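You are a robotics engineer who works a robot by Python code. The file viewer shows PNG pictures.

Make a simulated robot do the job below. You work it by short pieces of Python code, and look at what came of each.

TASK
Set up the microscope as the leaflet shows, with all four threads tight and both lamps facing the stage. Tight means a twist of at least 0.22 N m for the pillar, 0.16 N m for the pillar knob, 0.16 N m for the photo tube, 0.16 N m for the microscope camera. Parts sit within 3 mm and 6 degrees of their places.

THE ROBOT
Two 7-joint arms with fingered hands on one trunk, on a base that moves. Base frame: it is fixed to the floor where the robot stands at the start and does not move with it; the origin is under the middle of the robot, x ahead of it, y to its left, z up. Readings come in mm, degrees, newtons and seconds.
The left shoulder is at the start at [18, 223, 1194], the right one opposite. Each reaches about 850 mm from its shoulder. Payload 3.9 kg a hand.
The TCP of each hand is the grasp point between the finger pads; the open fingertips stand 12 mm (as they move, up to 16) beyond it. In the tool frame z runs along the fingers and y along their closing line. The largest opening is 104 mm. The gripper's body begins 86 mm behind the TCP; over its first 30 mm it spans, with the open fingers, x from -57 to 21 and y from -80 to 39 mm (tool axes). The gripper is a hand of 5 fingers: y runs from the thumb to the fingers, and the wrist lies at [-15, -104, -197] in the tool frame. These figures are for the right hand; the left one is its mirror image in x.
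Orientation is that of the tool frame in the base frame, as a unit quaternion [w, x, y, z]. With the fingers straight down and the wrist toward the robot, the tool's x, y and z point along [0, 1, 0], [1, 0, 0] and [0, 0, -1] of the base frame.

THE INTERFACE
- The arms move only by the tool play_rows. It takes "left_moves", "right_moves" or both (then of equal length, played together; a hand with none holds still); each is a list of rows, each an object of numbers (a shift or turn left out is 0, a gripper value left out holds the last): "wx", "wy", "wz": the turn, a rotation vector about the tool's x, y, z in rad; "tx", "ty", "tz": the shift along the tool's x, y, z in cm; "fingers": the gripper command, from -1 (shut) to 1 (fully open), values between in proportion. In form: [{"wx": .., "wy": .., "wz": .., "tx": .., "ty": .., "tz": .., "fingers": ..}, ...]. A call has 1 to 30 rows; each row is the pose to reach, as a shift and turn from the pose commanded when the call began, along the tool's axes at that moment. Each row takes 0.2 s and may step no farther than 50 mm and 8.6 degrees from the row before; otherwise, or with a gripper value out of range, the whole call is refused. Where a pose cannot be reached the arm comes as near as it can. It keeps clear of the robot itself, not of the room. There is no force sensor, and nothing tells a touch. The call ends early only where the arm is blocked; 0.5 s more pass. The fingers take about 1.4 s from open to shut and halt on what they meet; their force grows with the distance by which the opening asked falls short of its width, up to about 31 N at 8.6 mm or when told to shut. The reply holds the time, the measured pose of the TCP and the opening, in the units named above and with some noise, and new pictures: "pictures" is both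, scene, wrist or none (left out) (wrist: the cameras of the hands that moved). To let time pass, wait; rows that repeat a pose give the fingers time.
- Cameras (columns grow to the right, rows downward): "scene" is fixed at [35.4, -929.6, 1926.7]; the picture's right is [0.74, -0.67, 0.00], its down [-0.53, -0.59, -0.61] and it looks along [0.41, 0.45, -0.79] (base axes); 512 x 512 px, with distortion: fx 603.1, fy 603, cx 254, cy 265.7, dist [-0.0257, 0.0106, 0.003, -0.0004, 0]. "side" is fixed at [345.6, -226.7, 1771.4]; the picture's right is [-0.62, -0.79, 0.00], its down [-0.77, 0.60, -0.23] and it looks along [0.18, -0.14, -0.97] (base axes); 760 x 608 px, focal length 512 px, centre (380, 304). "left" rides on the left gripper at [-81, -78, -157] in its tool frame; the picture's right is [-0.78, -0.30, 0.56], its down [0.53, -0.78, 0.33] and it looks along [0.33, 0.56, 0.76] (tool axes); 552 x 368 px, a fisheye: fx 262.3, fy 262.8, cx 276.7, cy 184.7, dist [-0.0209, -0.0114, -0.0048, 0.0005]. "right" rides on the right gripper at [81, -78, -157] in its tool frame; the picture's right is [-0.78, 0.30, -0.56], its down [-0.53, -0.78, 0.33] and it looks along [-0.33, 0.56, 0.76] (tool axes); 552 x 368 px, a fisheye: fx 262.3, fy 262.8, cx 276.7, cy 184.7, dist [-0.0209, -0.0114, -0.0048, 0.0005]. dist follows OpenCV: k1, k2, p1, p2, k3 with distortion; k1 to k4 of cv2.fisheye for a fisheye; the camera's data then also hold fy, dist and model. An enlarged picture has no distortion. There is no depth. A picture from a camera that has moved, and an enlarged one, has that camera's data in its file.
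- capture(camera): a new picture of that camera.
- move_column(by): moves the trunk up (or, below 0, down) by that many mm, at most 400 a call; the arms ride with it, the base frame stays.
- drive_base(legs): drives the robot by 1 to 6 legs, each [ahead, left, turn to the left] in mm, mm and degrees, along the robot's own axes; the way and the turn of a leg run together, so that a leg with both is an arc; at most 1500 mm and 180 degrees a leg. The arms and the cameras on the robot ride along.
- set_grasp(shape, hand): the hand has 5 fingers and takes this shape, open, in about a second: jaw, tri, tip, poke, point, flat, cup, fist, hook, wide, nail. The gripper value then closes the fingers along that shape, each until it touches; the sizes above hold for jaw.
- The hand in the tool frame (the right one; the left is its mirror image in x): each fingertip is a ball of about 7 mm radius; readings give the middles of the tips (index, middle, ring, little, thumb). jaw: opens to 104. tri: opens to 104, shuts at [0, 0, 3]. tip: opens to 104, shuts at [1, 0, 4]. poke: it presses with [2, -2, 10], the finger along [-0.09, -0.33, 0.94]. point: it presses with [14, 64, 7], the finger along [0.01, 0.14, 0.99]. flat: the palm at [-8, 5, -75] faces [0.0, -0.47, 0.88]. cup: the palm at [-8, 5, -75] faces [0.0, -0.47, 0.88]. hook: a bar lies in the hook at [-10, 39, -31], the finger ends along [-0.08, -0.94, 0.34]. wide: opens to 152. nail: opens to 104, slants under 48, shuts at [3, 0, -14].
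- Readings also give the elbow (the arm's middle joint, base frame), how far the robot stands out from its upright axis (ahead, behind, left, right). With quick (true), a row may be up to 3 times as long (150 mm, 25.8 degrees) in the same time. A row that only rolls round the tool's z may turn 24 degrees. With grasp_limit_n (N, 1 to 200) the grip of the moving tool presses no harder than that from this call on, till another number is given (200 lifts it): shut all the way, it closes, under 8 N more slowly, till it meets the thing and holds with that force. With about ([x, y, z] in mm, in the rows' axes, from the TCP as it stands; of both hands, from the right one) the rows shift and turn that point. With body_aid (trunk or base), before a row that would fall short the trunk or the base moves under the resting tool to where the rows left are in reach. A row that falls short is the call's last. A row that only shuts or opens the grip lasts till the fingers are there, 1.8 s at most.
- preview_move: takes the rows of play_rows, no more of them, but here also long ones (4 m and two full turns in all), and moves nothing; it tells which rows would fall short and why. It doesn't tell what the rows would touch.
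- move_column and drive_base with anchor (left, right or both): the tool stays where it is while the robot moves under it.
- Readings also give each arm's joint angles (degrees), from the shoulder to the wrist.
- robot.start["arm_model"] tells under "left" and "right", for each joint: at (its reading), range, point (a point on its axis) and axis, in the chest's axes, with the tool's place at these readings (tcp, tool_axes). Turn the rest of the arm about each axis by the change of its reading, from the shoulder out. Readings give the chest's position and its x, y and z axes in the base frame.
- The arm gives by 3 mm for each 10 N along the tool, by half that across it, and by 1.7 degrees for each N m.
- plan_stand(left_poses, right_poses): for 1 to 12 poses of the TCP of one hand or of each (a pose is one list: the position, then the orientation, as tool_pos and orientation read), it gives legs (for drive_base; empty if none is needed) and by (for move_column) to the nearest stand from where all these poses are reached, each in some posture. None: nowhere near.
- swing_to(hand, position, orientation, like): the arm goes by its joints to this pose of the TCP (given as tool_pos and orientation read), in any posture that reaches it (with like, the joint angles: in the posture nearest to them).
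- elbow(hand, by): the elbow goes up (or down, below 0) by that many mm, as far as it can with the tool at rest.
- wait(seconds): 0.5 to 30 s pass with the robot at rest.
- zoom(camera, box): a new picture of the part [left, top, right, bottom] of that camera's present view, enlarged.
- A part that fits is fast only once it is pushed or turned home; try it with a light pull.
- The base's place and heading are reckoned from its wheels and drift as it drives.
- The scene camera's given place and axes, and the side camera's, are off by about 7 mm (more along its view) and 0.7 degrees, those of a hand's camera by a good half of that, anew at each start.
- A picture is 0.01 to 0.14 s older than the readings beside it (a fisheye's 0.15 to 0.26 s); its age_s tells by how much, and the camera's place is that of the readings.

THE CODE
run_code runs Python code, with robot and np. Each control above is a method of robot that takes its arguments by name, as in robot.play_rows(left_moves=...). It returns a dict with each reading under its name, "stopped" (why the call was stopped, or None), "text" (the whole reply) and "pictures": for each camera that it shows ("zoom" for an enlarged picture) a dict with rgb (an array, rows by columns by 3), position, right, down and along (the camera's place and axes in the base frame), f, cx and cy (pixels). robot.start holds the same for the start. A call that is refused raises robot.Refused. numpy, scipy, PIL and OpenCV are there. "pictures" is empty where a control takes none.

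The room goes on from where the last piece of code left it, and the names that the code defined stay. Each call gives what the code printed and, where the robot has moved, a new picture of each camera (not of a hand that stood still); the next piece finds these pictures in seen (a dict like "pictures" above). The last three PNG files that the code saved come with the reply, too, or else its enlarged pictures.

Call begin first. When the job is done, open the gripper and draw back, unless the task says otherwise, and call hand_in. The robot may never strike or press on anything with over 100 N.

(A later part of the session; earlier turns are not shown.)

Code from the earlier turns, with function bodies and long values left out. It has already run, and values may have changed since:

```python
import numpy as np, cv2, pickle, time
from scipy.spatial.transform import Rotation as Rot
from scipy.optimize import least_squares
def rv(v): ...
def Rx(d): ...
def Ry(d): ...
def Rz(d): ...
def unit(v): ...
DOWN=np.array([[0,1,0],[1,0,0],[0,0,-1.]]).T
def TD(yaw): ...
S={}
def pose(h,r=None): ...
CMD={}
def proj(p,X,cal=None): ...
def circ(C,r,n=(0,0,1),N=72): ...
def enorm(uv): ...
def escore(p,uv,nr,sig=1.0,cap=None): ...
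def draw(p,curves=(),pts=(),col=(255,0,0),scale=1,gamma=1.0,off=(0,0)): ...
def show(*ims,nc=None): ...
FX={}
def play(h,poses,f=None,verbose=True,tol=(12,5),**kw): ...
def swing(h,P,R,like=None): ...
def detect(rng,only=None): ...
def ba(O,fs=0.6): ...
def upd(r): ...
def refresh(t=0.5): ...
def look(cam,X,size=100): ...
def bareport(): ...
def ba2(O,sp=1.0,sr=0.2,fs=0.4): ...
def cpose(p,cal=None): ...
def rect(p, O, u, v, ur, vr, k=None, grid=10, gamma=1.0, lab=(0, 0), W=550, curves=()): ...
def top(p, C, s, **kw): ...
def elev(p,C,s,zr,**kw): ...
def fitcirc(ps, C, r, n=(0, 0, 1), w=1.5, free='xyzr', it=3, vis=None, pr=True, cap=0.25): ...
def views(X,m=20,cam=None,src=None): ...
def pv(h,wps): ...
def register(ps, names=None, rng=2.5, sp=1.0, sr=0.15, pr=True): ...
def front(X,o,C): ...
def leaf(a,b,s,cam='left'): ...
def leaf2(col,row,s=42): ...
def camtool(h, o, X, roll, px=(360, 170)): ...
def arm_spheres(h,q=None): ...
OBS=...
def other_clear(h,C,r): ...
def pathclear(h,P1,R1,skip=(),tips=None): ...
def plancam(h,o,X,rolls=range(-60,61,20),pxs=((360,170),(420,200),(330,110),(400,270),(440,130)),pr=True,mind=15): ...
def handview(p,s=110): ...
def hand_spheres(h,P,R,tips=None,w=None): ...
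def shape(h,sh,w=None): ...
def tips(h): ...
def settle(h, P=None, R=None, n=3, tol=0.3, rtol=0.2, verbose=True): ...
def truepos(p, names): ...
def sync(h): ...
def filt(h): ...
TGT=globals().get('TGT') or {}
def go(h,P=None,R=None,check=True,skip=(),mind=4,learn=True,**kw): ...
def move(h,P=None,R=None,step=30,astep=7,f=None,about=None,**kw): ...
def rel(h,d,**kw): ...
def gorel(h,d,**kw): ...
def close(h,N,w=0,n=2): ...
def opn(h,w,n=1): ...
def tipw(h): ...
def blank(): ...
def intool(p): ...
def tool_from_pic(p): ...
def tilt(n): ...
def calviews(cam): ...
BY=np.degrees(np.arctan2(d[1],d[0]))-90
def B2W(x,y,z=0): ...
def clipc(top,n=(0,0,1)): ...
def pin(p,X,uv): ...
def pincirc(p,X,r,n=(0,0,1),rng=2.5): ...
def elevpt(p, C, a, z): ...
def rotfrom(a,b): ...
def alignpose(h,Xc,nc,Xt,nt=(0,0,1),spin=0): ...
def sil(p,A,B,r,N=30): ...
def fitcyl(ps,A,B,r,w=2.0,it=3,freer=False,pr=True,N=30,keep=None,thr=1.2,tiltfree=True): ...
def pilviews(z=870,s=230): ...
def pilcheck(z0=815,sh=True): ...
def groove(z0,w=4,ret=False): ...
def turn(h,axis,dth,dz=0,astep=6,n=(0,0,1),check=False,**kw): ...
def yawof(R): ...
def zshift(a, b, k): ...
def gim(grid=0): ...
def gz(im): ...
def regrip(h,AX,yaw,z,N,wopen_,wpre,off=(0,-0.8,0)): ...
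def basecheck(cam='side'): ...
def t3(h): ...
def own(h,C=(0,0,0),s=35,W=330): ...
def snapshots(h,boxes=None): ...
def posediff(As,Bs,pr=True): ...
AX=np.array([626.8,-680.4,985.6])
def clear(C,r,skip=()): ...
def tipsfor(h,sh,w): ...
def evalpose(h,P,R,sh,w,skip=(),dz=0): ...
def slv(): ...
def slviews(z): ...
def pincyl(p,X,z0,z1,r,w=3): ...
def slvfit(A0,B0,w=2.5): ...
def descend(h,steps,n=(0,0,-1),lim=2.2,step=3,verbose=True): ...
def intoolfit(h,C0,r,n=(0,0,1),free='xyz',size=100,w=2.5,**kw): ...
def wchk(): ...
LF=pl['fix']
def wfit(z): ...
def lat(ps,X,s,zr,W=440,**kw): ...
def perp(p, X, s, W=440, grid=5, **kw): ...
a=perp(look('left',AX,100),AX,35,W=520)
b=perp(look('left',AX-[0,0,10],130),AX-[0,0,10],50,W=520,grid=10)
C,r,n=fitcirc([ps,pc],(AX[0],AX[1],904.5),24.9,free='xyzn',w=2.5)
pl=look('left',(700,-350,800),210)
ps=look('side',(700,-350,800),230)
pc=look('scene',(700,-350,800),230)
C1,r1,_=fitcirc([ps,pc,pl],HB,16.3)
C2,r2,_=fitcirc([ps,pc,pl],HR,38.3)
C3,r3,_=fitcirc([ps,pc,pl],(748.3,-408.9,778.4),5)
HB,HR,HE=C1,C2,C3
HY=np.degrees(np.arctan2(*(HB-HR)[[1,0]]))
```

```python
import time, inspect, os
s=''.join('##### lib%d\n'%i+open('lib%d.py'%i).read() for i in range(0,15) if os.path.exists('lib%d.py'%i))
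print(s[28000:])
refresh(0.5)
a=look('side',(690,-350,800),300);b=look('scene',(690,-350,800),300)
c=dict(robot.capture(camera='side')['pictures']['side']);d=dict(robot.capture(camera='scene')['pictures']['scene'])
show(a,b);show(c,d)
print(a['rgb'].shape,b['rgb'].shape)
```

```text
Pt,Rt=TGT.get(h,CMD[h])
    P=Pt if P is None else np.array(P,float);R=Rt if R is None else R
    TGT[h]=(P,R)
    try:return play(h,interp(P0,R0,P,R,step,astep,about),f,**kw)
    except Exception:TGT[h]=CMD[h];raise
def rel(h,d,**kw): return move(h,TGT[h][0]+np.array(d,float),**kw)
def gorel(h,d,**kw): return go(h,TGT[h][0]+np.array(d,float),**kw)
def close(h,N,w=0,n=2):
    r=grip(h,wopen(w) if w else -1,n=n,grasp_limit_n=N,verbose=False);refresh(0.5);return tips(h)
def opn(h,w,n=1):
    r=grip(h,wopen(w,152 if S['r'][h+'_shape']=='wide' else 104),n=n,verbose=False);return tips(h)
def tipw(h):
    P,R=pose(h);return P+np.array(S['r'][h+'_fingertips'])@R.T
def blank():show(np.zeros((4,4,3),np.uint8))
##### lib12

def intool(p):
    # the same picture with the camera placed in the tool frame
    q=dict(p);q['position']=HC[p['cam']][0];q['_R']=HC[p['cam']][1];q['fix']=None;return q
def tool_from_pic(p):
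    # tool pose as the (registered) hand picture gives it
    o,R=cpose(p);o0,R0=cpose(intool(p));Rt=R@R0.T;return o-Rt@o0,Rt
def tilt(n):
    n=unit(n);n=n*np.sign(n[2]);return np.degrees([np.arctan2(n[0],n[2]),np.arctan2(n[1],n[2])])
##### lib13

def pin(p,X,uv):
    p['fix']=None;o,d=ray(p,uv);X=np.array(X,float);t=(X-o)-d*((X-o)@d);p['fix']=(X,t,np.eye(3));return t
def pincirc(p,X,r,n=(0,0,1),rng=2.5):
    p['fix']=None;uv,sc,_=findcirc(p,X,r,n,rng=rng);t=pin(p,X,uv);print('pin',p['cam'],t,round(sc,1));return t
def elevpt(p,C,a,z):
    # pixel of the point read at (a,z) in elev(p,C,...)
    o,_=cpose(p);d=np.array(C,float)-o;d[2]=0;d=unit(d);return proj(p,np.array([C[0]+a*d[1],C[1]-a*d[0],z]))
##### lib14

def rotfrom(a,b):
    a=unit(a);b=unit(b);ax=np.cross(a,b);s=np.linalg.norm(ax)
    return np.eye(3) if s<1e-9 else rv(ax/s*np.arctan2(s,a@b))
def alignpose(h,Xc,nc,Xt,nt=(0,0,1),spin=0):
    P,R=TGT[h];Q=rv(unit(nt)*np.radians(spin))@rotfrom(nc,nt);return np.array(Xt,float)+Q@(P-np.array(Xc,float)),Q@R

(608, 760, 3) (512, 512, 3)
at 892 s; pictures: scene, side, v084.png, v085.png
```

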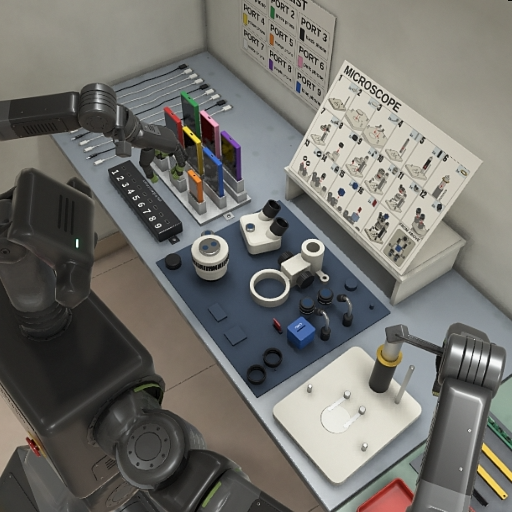

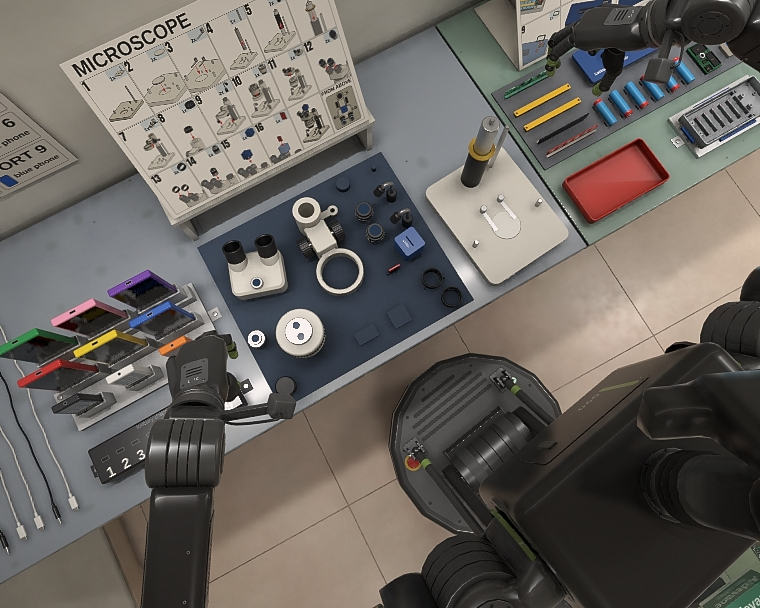

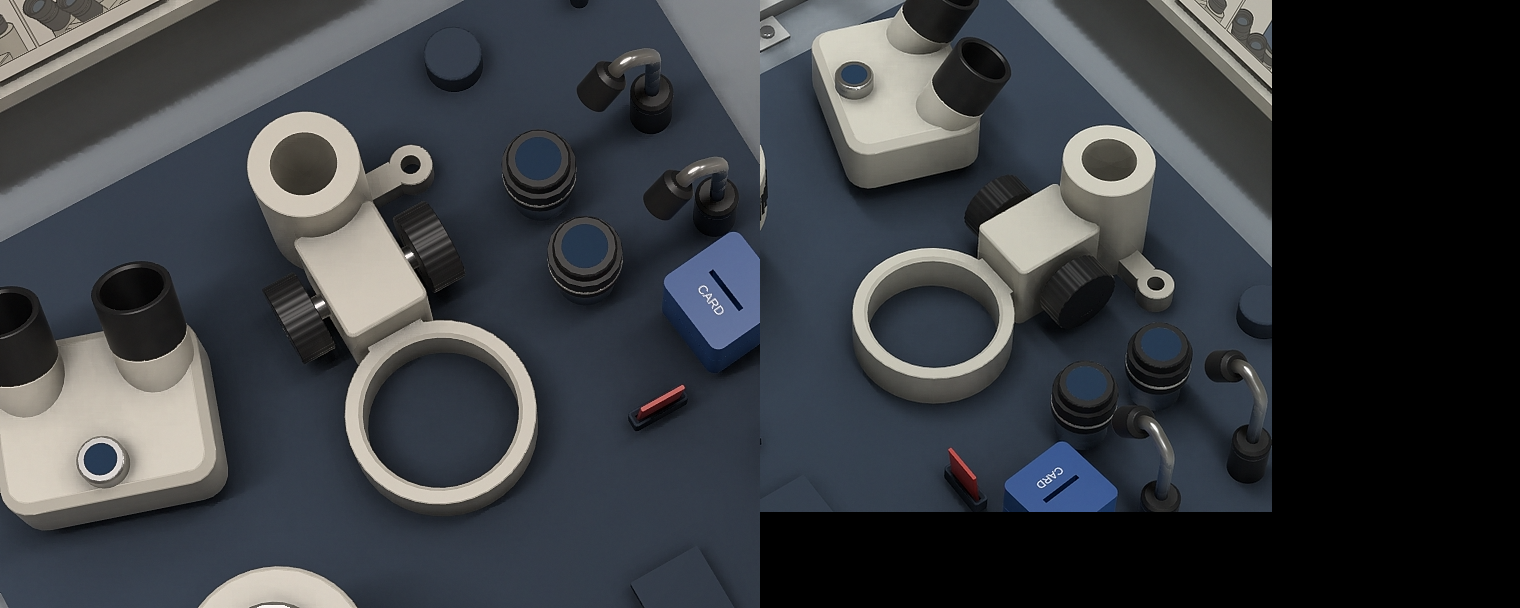

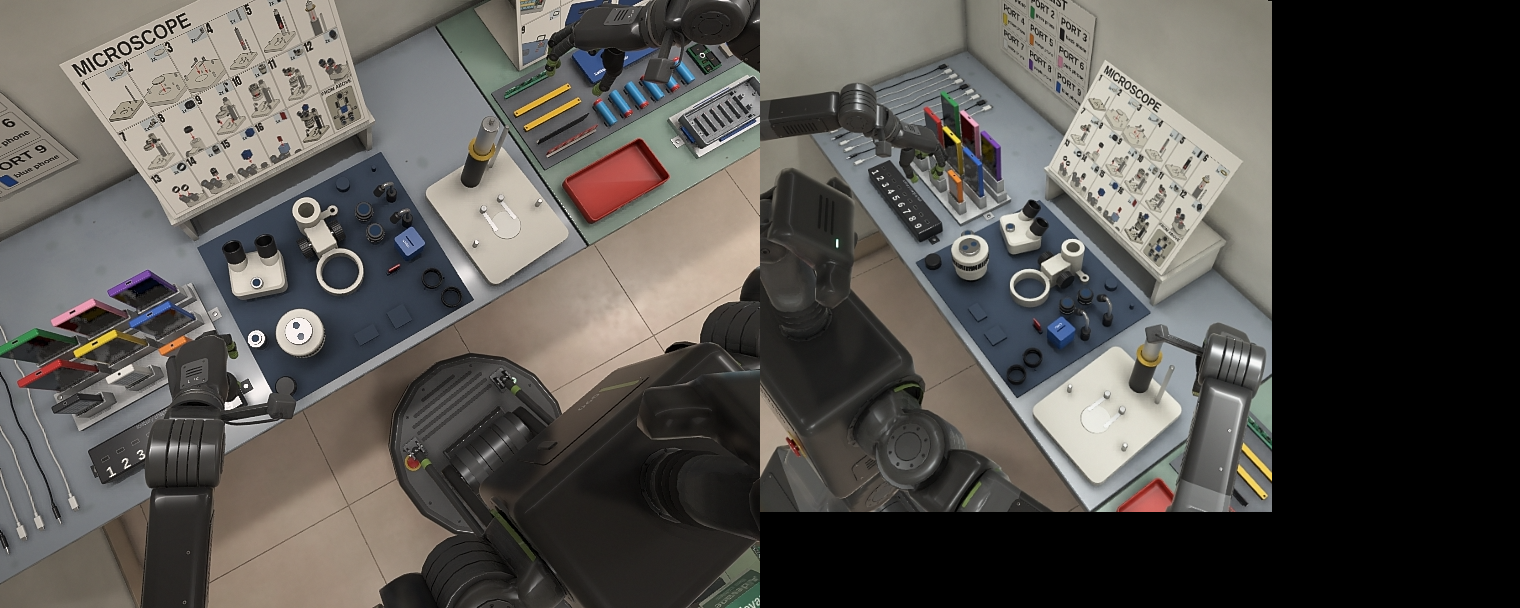

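```python
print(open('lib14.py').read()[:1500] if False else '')
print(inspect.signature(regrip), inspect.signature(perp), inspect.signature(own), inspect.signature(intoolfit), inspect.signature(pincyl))
print(OBS)
h='right'
for z in (828,831):
    print(evalpose(h,(HB[0],HB[1],z),TD(HY),'tri',68,skip=['bore','hbody']))
print(evalpose(h,(AX[0],AX[1],968),TD(BY),'tri',68,skip=['pillar','pstud']), evalpose(h,(AX[0],AX[1],1075),TD(BY),'tri',68))
go(h,(620,-560,1070),TD(5))
opn(h,70)
go(h,(HB[0],HB[1],880),TD(HY))
```

```text
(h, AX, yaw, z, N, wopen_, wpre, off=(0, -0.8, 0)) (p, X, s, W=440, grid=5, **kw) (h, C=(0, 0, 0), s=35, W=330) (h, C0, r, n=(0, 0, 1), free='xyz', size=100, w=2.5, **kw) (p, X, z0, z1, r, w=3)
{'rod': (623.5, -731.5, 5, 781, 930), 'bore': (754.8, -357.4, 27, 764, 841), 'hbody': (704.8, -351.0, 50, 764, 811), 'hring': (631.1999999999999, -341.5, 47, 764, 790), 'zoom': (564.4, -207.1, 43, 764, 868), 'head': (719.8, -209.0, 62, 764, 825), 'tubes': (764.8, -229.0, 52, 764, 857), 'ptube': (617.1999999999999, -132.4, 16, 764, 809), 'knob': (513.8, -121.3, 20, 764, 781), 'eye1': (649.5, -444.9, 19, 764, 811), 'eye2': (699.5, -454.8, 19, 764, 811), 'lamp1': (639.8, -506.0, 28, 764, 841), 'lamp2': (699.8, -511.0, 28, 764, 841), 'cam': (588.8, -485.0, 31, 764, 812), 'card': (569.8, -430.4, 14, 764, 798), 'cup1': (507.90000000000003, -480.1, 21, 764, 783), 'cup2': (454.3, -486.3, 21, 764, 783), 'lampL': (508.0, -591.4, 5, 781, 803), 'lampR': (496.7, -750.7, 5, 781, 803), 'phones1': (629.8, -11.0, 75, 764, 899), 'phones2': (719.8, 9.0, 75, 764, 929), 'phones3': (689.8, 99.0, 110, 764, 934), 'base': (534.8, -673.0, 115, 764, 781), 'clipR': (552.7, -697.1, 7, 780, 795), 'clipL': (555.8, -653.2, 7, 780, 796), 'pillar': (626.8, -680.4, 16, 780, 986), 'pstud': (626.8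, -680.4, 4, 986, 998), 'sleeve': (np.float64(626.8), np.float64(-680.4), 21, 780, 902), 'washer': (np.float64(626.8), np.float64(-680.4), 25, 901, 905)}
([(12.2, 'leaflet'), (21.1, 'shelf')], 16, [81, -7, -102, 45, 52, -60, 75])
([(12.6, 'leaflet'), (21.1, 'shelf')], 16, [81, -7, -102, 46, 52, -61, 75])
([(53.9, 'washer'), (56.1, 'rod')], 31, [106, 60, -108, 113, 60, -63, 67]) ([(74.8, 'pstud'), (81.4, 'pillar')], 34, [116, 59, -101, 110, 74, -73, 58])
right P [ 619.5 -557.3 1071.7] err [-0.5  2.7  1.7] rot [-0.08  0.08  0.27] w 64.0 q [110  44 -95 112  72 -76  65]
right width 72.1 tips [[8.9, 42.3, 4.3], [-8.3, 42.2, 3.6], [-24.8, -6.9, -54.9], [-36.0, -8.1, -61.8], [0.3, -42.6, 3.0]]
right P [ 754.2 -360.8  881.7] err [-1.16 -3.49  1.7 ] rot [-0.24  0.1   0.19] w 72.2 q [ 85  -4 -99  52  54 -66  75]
at 898 s; pictures: scene, right, side
```

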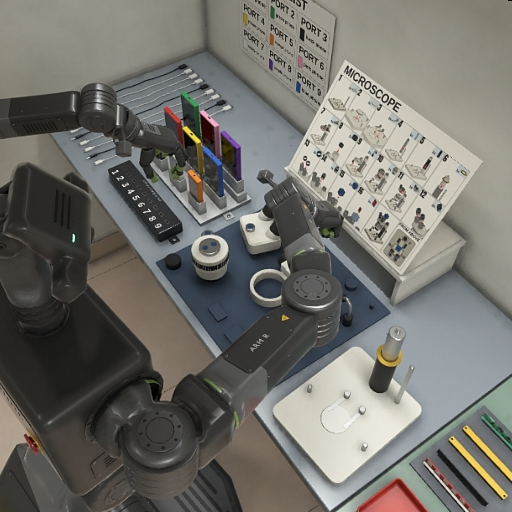

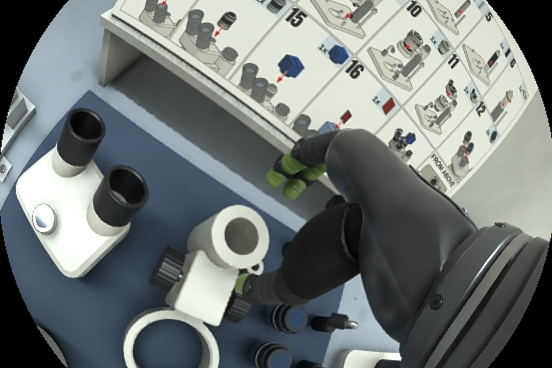

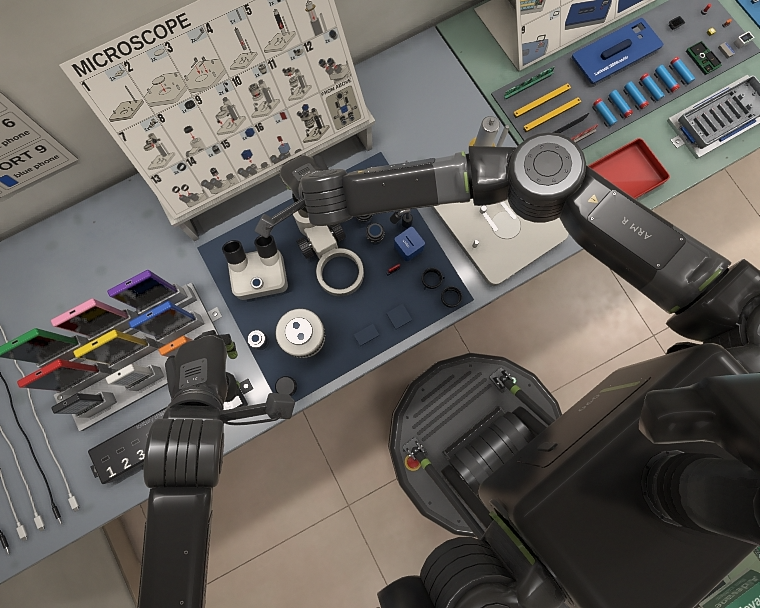

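```python
sync(h);go(h,(HB[0],HB[1],862),TD(HY),skip=['bore'])
p=look(h,HB+[0,0,0],110);p2=look(h,HR,130)
C1,r1,_=fitcirc([p],HB,16.2,free='xyr',w=3);C2,r2,_=fitcirc([p],HB,26.9,free='xyr',w=3)
C3,r3,_=fitcirc([p2],HR,46.85,free='xyr',w=3)
show(draw(p,[circ(C1,r1),circ(C2,r2)]),draw(p2,[circ(C3,r3)]))
print(HB,HR,pose(h)[0])
z1=robot.zoom(camera='side',box=[130,90,260,220])['pictures']['zoom'];z2=robot.zoom(camera='side',box=[240,30,380,170])['pictures']['zoom']
show(z1,z2)
```

```text
right P [ 757.5 -355.3  861.3] err [ 2.14  2.01 -0.7 ] rot [ 0.23 -0.26  0.02] w 72.2 q [ 83  -5 -97  49  51 -64  74]
circ [ 753.85 -357.51  841.39] r 16.06 n  med 0.03 N 96
circ [ 753.65 -357.29  841.39] r 26.84 n  med 0.04 N 95
circ [ 629.49 -342.06  788.2 ] r 47.21 n  med 0.04 N 65
[ 755.36 -357.31  841.39] [ 631.51 -341.22  788.2 ] [ 757.5 -355.8  860.8]
at 900 s; pictures: scene, right, side, v086.png, v087.png
```

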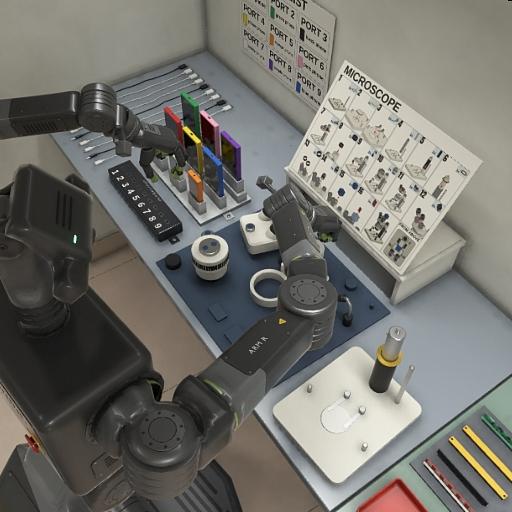

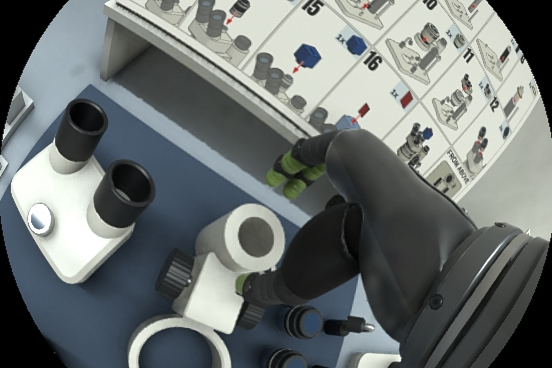

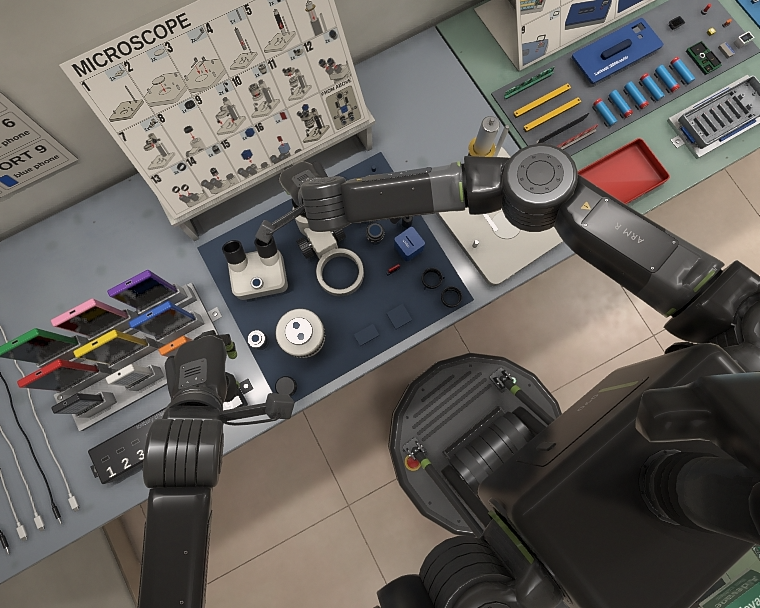

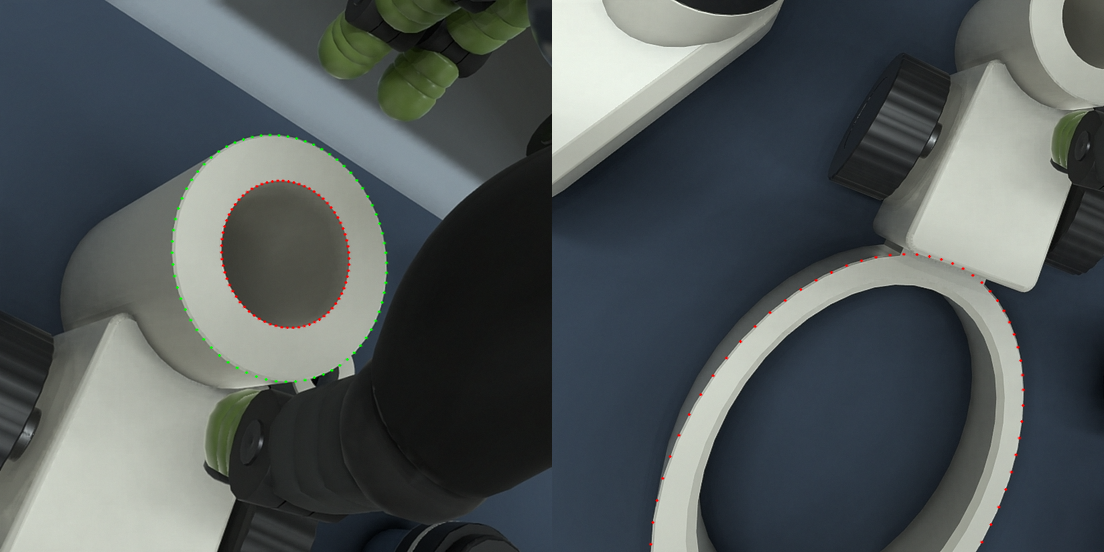

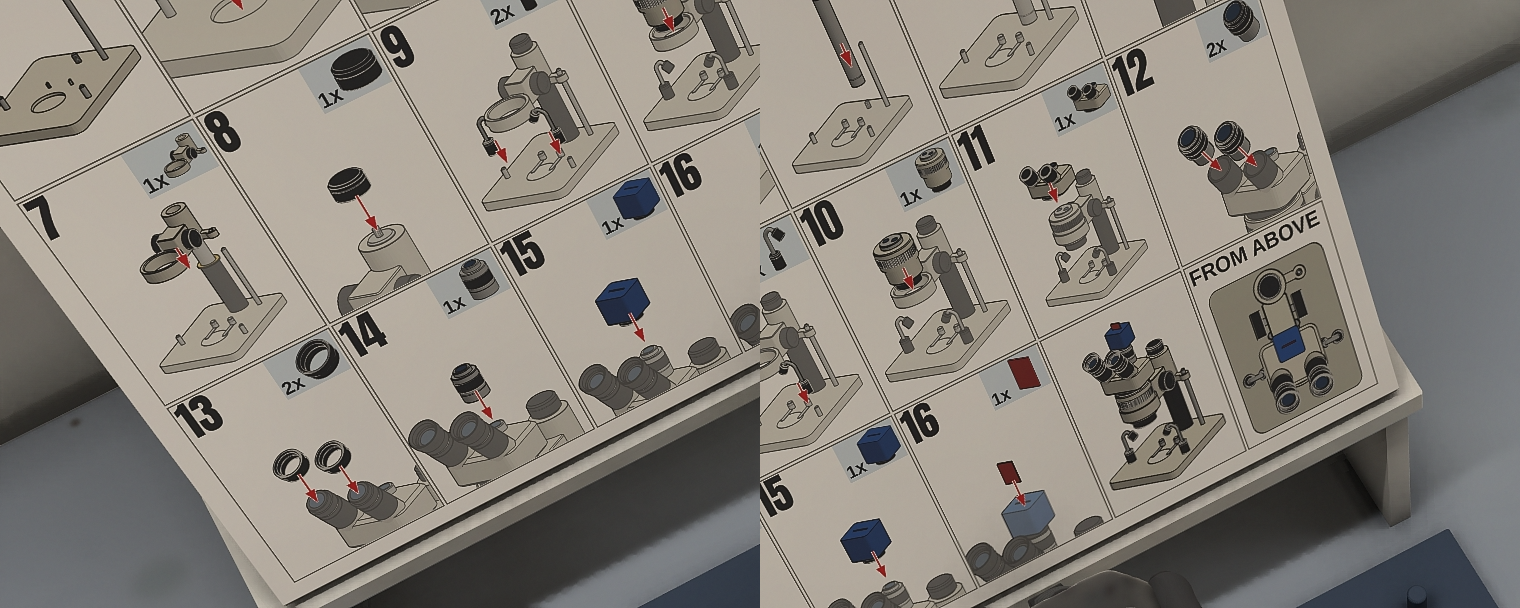

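```python
def setpose(h,P,R=None):
    CMD[h]=(np.array(P,float),CMD[h][1] if R is None else R);TGT[h]=CMD[h]
Pm=pose(h)[0]
setpose(h,HB+(Pm-np.array([753.75,-357.4,841.39])))
print(CMD[h][0])
move(h,(HB[0],HB[1],848),TD(HY),step=10)
opn(h,66)
descend(h,[8,6,4],step=5)
p=look(h,HB+[0,0,-10],130)
q=intool(p)
Ct,rt,_=fitcirc([q],(0,0,-11.4),26.9,n=(0,0,1),free='xyz',w=3)
show(draw(q,[circ(Ct,26.9)]))
```

```text
[ 759.11 -355.71  860.8 ]
right P [ 753.5 -356.1  848.2] err [-1.86  1.21  0.2 ] rot [ 0.15 -0.17  0.02] w 72.2 q [ 79  -5 -93  49  45 -65  74]
right width 66.0 tips [[8.6, 40.5, 4.0], [-9.4, 38.7, 4.5], [-25.2, -7.7, -56.3], [-37.1, -7.8, -61.9], [0.4, -39.0, 2.2]]
z 840.0 lag 0.0 side [-3.1  1.8  0. ] rot [ 0.2 -0.3  0. ] w 68.5
z 833.2 lag -0.8 side [-1.9  1.7  0. ] rot [ 0.2 -0.2  0. ] w 68.5
z 828.9 lag -1.1 side [-1.9  0.6  0. ] rot [ 0.2 -0.2  0. ] w 68.5
circ [ -1.21   0.76 -11.96] r 26.90 n  med 0.05 N 71
at 905 s; pictures: scene, right, side, v088.png
```

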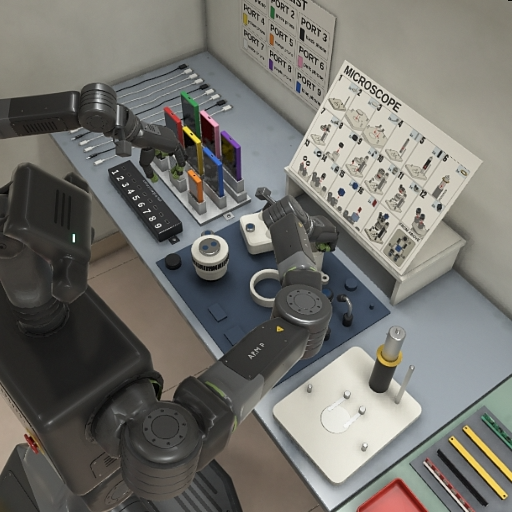

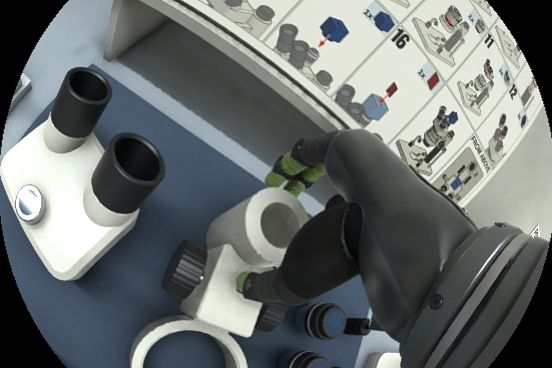

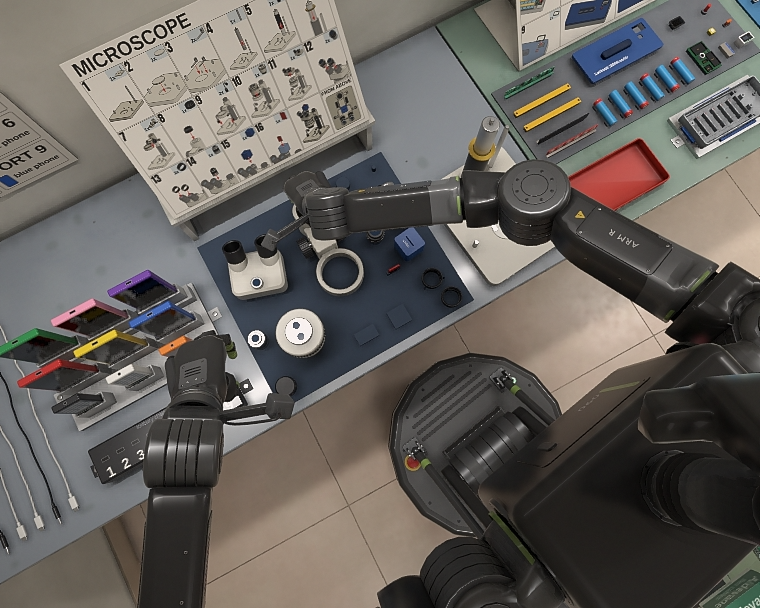

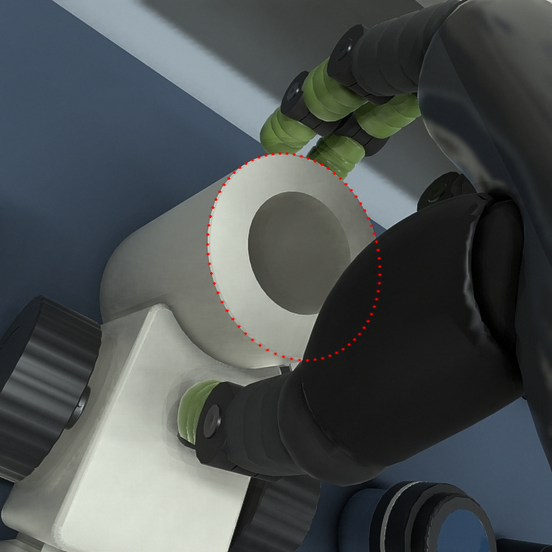

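```python
R=TGT[h][1]
rel(h,R@np.array([-1.0,0.8,0]))
opn(h,61)
close(h,25)
def hfit(h,pr=True):
    p=look(h,pose(h)[0]+[0,0,5],120);q=intool(p)
    Ct,rt,nt=fitcirc([q],S.get('Ct',(0,0,-12)),26.9,n=S.get('nt',(0,0,1)),free='xyz',w=2)
    P,R=pose(h);Cr0=S.get('Cr',np.array([0,-124.9,40.]))
    p2=look(h,P+R@Cr0,130);q2=intool(p2)
    Cr,rr,nr=fitcirc([q2],Cr0,46.85,free='xyz',w=3)
    S['Ct']=Ct;S['Cr']=Cr
    return draw(q,[circ(Ct,26.9)]),draw(q2,[circ(Cr,46.85)]),q,q2
A=hfit(h)
rel(h,(0,0,7),step=3)
B=hfit(h);tips(h)
show(A[0],A[1],B[0],B[1])
```

```text
right P [ 754.8 -355.7  828.8] err [-1.23  2.71 -1.2 ] rot [ 0.15 -0.17  0.02] w 68.5 q [ 77  -6 -94  46  44 -63  73]
right width 62.2 tips [[8.9, 37.9, 4.5], [-8.5, 37.2, 4.3], [-24.7, -6.5, -54.8], [-36.2, -8.2, -62.0], [0.2, -37.2, 2.6]]
right width 41.3 tips [[8.6, 28.7, 3.5], [-8.8, 29.4, 4.2], [-24.9, -3.5, -66.1], [-38.0, -5.6, -70.7], [0.6, -32.2, 3.0]]
circ [ -0.98  -0.25 -12.04] r 26.90 n  med 0.06 N 69
circ [  -1.05 -125.51   38.06] r 46.85 n  med 0.07 N 59
right P [ 753.4 -356.6  834.1] err [-2.63  1.81 -2.9 ] rot [-0.03 -0.48 -0.05] w 40.1 q [ 78  -5 -93  48  44 -64  74]
circ [ -1.    -2.6  -13.65] r 26.90 n  med 0.06 N 65
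circ [  -4.26 -125.43   42.05] r 46.85 n  med 0.10 N 59
right width 40.1 tips [[8.9, 27.7, 4.2], [-8.8, 29.4, 4.2], [-24.9, -3.5, -66.1], [-38.0, -5.6, -70.7], [-0.2, -32.7, 2.7]]
at 910 s; pictures: scene, right, side, v089.png
```

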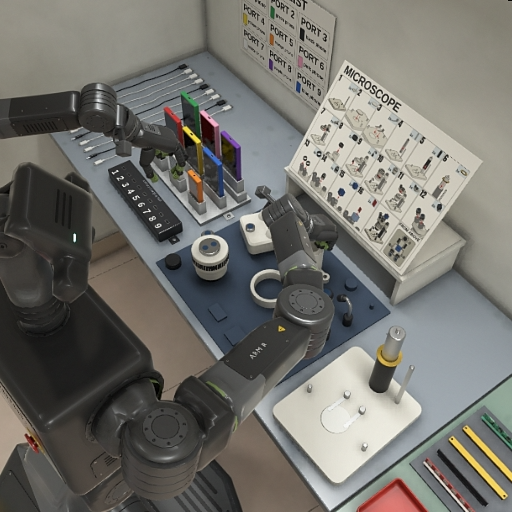

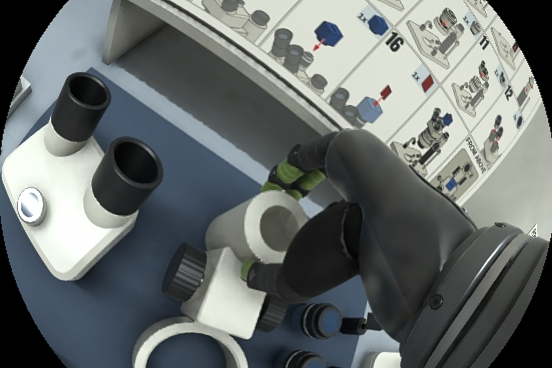

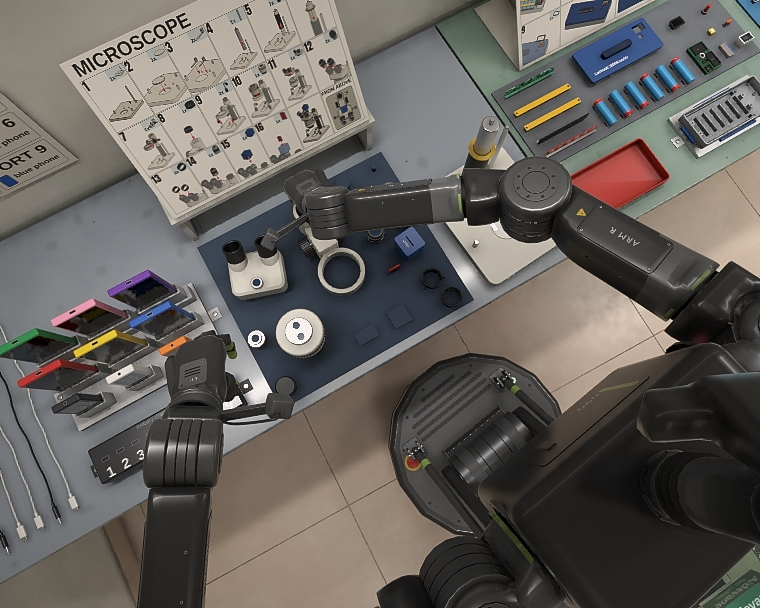

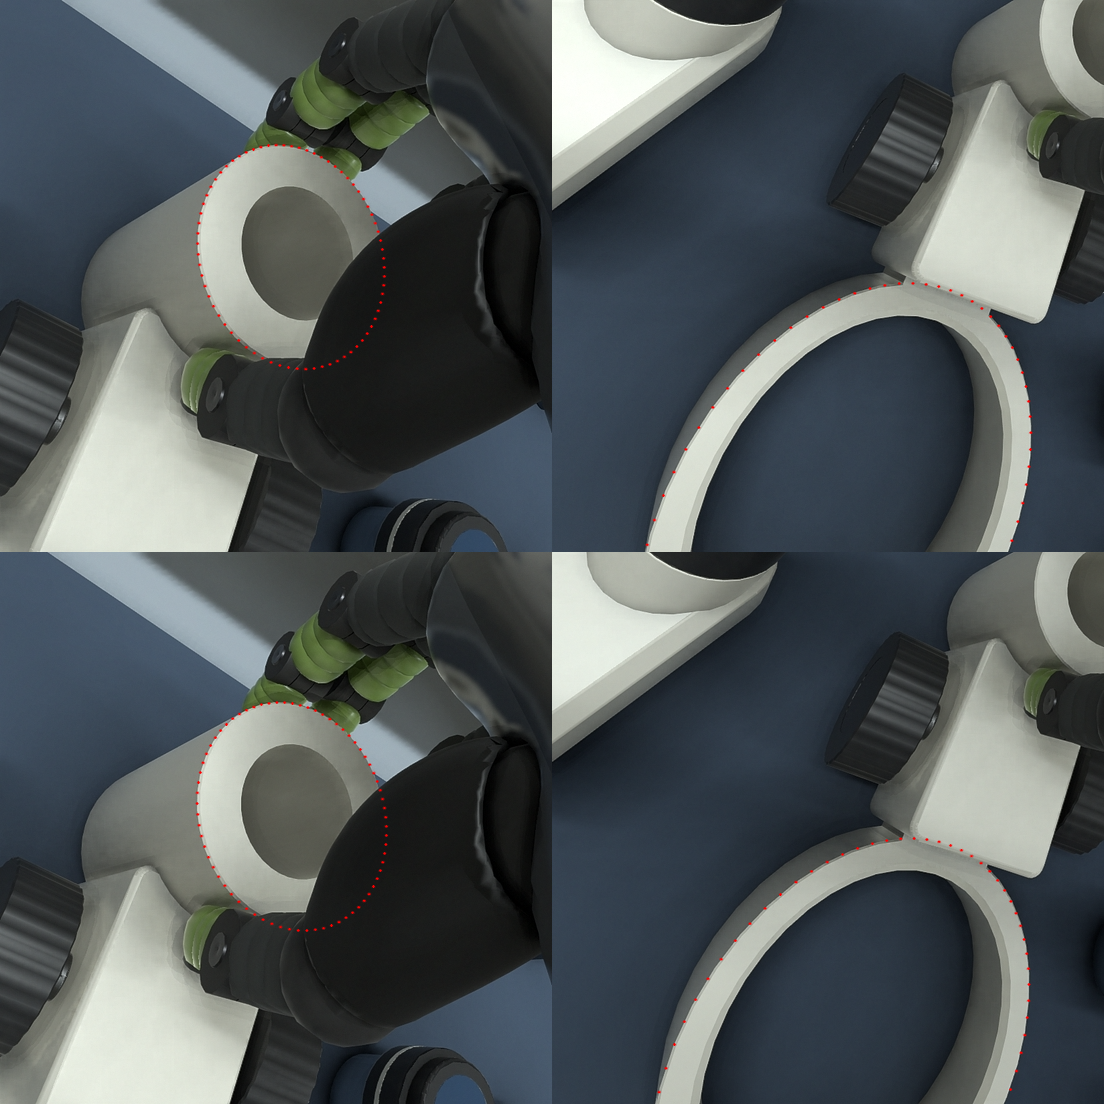

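```python
close(h,30)
rel(h,(0,0,15),step=4)
B=hfit(h);tips(h)
refresh(2)
B2=hfit(h);tips(h)
a=look('scene',(690,-350,810),220)
show(B2[0],B2[1],a,nc=3)
```

```text
right width 38.3 tips [[8.9, 27.7, 4.2], [-8.5, 29.2, 3.8], [-24.9, -3.5, -66.1], [-38.0, -5.6, -70.7], [-0.3, -32.3, 3.3]]
right P [ 755.  -358.3  851.5] err [-1.03  0.11 -0.5 ] rot [-0.18 -0.31  0.02] w 38.1 q [ 79  -5 -92  49  45 -66  73]
circ [ -1.53  -3.1  -13.8 ] r 26.90 n  med 0.14 N 63
circ [  -5.32 -125.84   44.65] r 46.85 n  med 0.15 N 58
right width 37.8 tips [[8.9, 27.7, 4.2], [-9.7, 27.9, 4.1], [-24.9, -3.5, -66.1], [-38.0, -5.6, -70.7], [0.3, -32.6, 3.2]]
circ [ -1.64  -2.44 -12.62] r 26.90 n  med 0.11 N 62
circ [  -3.69 -125.66   44.13] r 46.85 n  med 0.14 N 58
right width 37.8 tips [[8.9, 27.7, 4.2], [-9.7, 27.9, 4.1], [-24.9, -3.5, -66.1], [-38.0, -5.6, -70.7], [0.3, -32.6, 3.2]]
at 915 s; pictures: scene, right, side, v090.png
```

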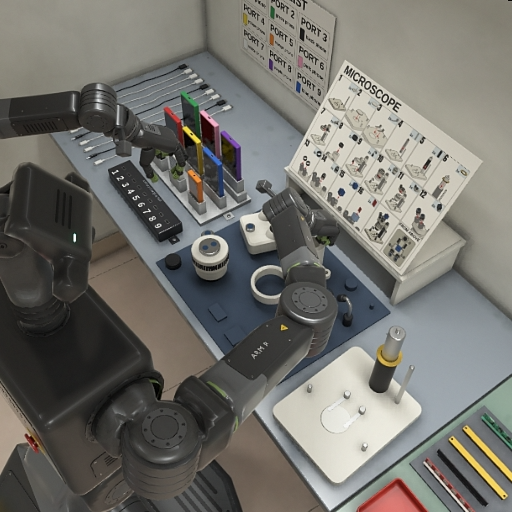

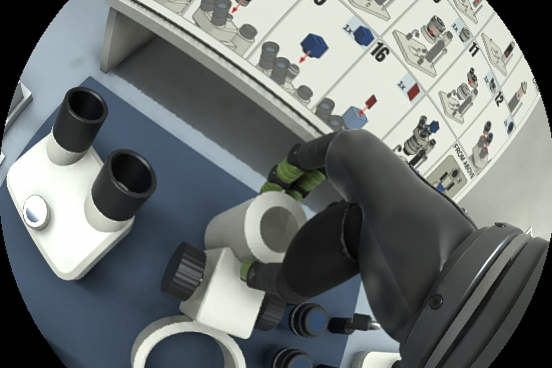

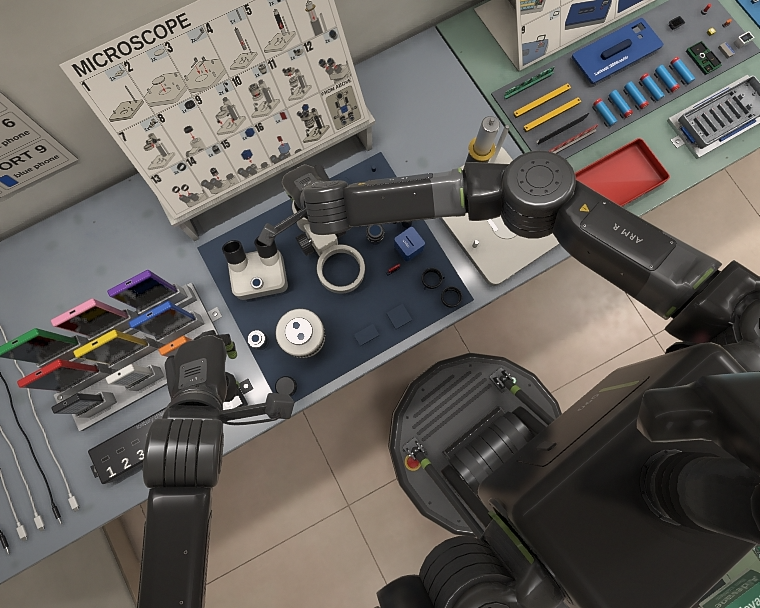

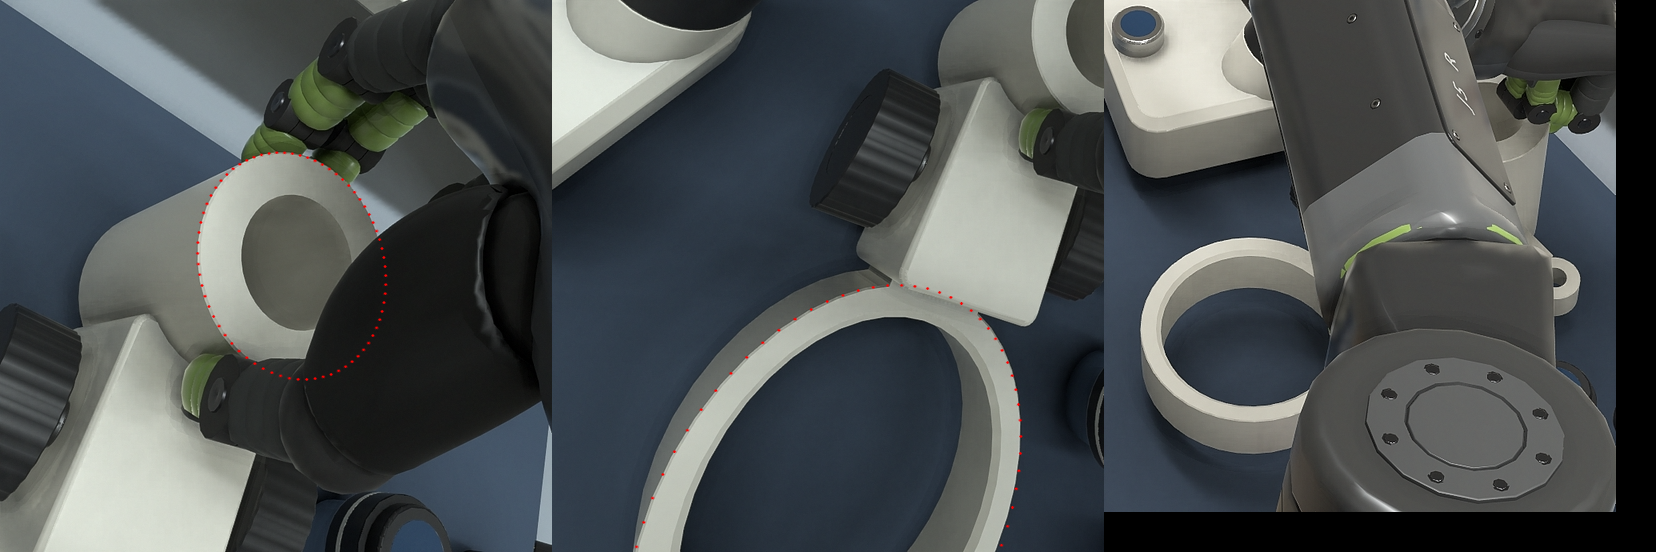

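```python
src='''
def setpose(h,P,R=None):
    CMD[h]=(np.array(P,float),CMD[h][1] if R is None else R);TGT[h]=CMD[h]
def mcurves(M,P,R,p=None,N=72):
    # M: list of ('c',centre,r,normal,vis) or ('s',A,B,r) or ('l',A,B) in the part frame
    out=[]
    for m in M:
        if m[0]=='c':
            C=P+R@np.array(m[1],float);n=R@np.array(m[3],float);X=P+circ(m[1],m[2],m[3],N)@R.T;v=np.ones(N,bool)
            if p is not None and len(m)>4 and m[4]:
                o,_=cpose(p);d=o-C;up=d@n;d=unit(d-n*up)
                if m[4]=='top':v=((X-C)@d>0)|(up>0)
                elif m[4]=='bot':v=((X-C)@d>0)|(up<0)
                elif m[4]=='face':v&=up>0
                elif m[4]=='front':v=(X-C)@d>0
                elif m[4]=='back':v=((X-C)@d<0)&(up>0)
            out.append((X,v,True))
        elif m[0]=='s':
            X=sil(p,P+R@np.array(m[1],float),P+R@np.array(m[2],float),m[3],N//3);out+=[(X[:N//3],np.ones(N//3,bool),False),(X[N//3:],np.ones(N//3,bool),False)]
        else:
            X=P+np.linspace(m[1],m[2],N//3)@R.T;out.append((X,np.ones(N//3,bool),False))
    return out
def mdraw(p,M,P,R,**kw):return draw(p,[X[v] for X,v,c in mcurves(M,P,R,p)],**kw)
def fitmodel(ps,M,P,R,w=2.0,it=4,free=(1,1,1,1,1,1),pr=True,thr=1.5,cap=0.2,Ms=None):
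    P=np.array(P,float);free=np.array(free,float);Ms=Ms or [M]*len(ps)
    for t in range(it):
        obs=[]
        for p,Mp in zip(ps,Ms):
            o,Rc=cpose(p);H,W=p['rgb'].shape[:2];L=[]
            for X,v,closed in mcurves(Mp,P,R,p):
                uv=proj(p,X)
                if closed:nr=enorm(uv)
                else:d=unit(uv[-1]-uv[0]);nr=np.tile([d[1],-d[0]],(len(uv),1))
                k=p['f']/((X.mean(0)-o)@Rc[:,2]);ww=max(w*k/(1+t*0.9),1.8);g=np.arange(-ww,ww+.01,0.25)
                sc=escore(p,uv[:,None]+g[None,:,None]*nr[:,None],nr[:,None],0.8)**2;i=(sc*np.exp(-0.5*(g/ww)**2)).argmax(1);s=sc[np.arange(len(X)),i]
                ok=v&(i>0)&(i<len(g)-1)&(s>thr)&(uv>ww+2).all(1)&(uv[:,0]<W-ww-2)&(uv[:,1]<H-ww-2)
                L.append((ok,uv+g[i][:,None]*nr,nr,k))
            obs.append(L)
        def un(x):x=x*free;return P+x[:3],rv(x[3:]*0.02)@R
        def res(x):
            P2,R2=un(x);out=[x*0.03]
            for p,Mp,L in zip(ps,Ms,obs):
                for (X,v,c),(ok,e,nr,k) in zip(mcurves(Mp,P2,R2,p),L):out.append((((proj(p,X)-e)*nr).sum(1)/k)[ok])
            return np.concatenate(out)
        s=least_squares(res,np.zeros(6),loss='cauchy',f_scale=cap);P,R=un(s.x)
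    if pr:print('model',P,'tilt',tilt(R[:,2]),'yaw %.2f'%np.degrees(np.arctan2(R[1,0],R[0,0])),'med %.2f'%np.median(np.abs(s.fun)),'N',len(s.fun),'in',int((np.abs(s.fun)<0.25).sum()))
    return P,R
'''
open('lib21.py','w').write(src);exec(src)
Zv=(0,0,1)
# holder frame: origin bore axis at its bottom, x toward the back
MH=[('c',(0,0,77),26.9,Zv,'top'),('c',(0,0,77),16.1,Zv,'face'),('c',(-125,0,25.3),46.9,Zv,'top'),('c',(-125,0,25.3),40.2,Zv,'face'),('s',(0,0,50),(0,0,75),27)]
qa=[A[2],A[3]]
R0=DOWN.T@np.eye(3)
Pa,Ra=fitmodel(qa,MH,np.array([-1,-0.25,65.]),R0,w=2)
qb=[B2[2],B2[3]]
Pb,Rb=fitmodel(qb,MH,np.array([-1,2,65.]),R0@Ry(-3),w=2.5)
print(np.degrees(Rot.from_matrix(R0.T@Ra).as_rotvec()),np.degrees(Rot.from_matrix(R0.T@Rb).as_rotvec()))
show(*[mdraw(q,MH,Pa,Ra) for q in qa],*[mdraw(q,MH,Pb,Rb) for q in qb])
rel(h,(0,0,60),step=10)
move(h,(700,-430,1030),TD(BY)@Rx(0),step=15)
tips(h)
```

```text
model [-1.75 -0.7  64.41] tilt [-0.57 -0.28] yaw 90.10 med 0.07 N 266 in 250
model [ 0.54 -0.29 64.44] tilt [1.69 1.65] yaw 89.96 med 0.10 N 219 in 183
[-0.58  0.28 -0.1 ] [ 1.69 -1.65  0.06]
right P [ 753.9 -356.3  912. ] err [-2.13  2.11  0.  ] rot [-0.17 -0.15 -0.14] w 37.8 q [ 84  -3 -88  54  47 -72  71]
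right P [ 699.1 -429.8 1027.9] err [-0.9  0.2 -2.1] rot [-0.16  0.17 -0.08] w 37.8 q [ 95  16 -83  85  56 -86  72]
right width 37.8 tips [[8.7, 26.8, 4.1], [-9.7, 27.9, 4.1], [-24.9, -3.5, -66.1], [-38.0, -5.6, -70.7], [0.3, -32.6, 3.2]]
at 920 s; pictures: scene, right, side, v091.png
```

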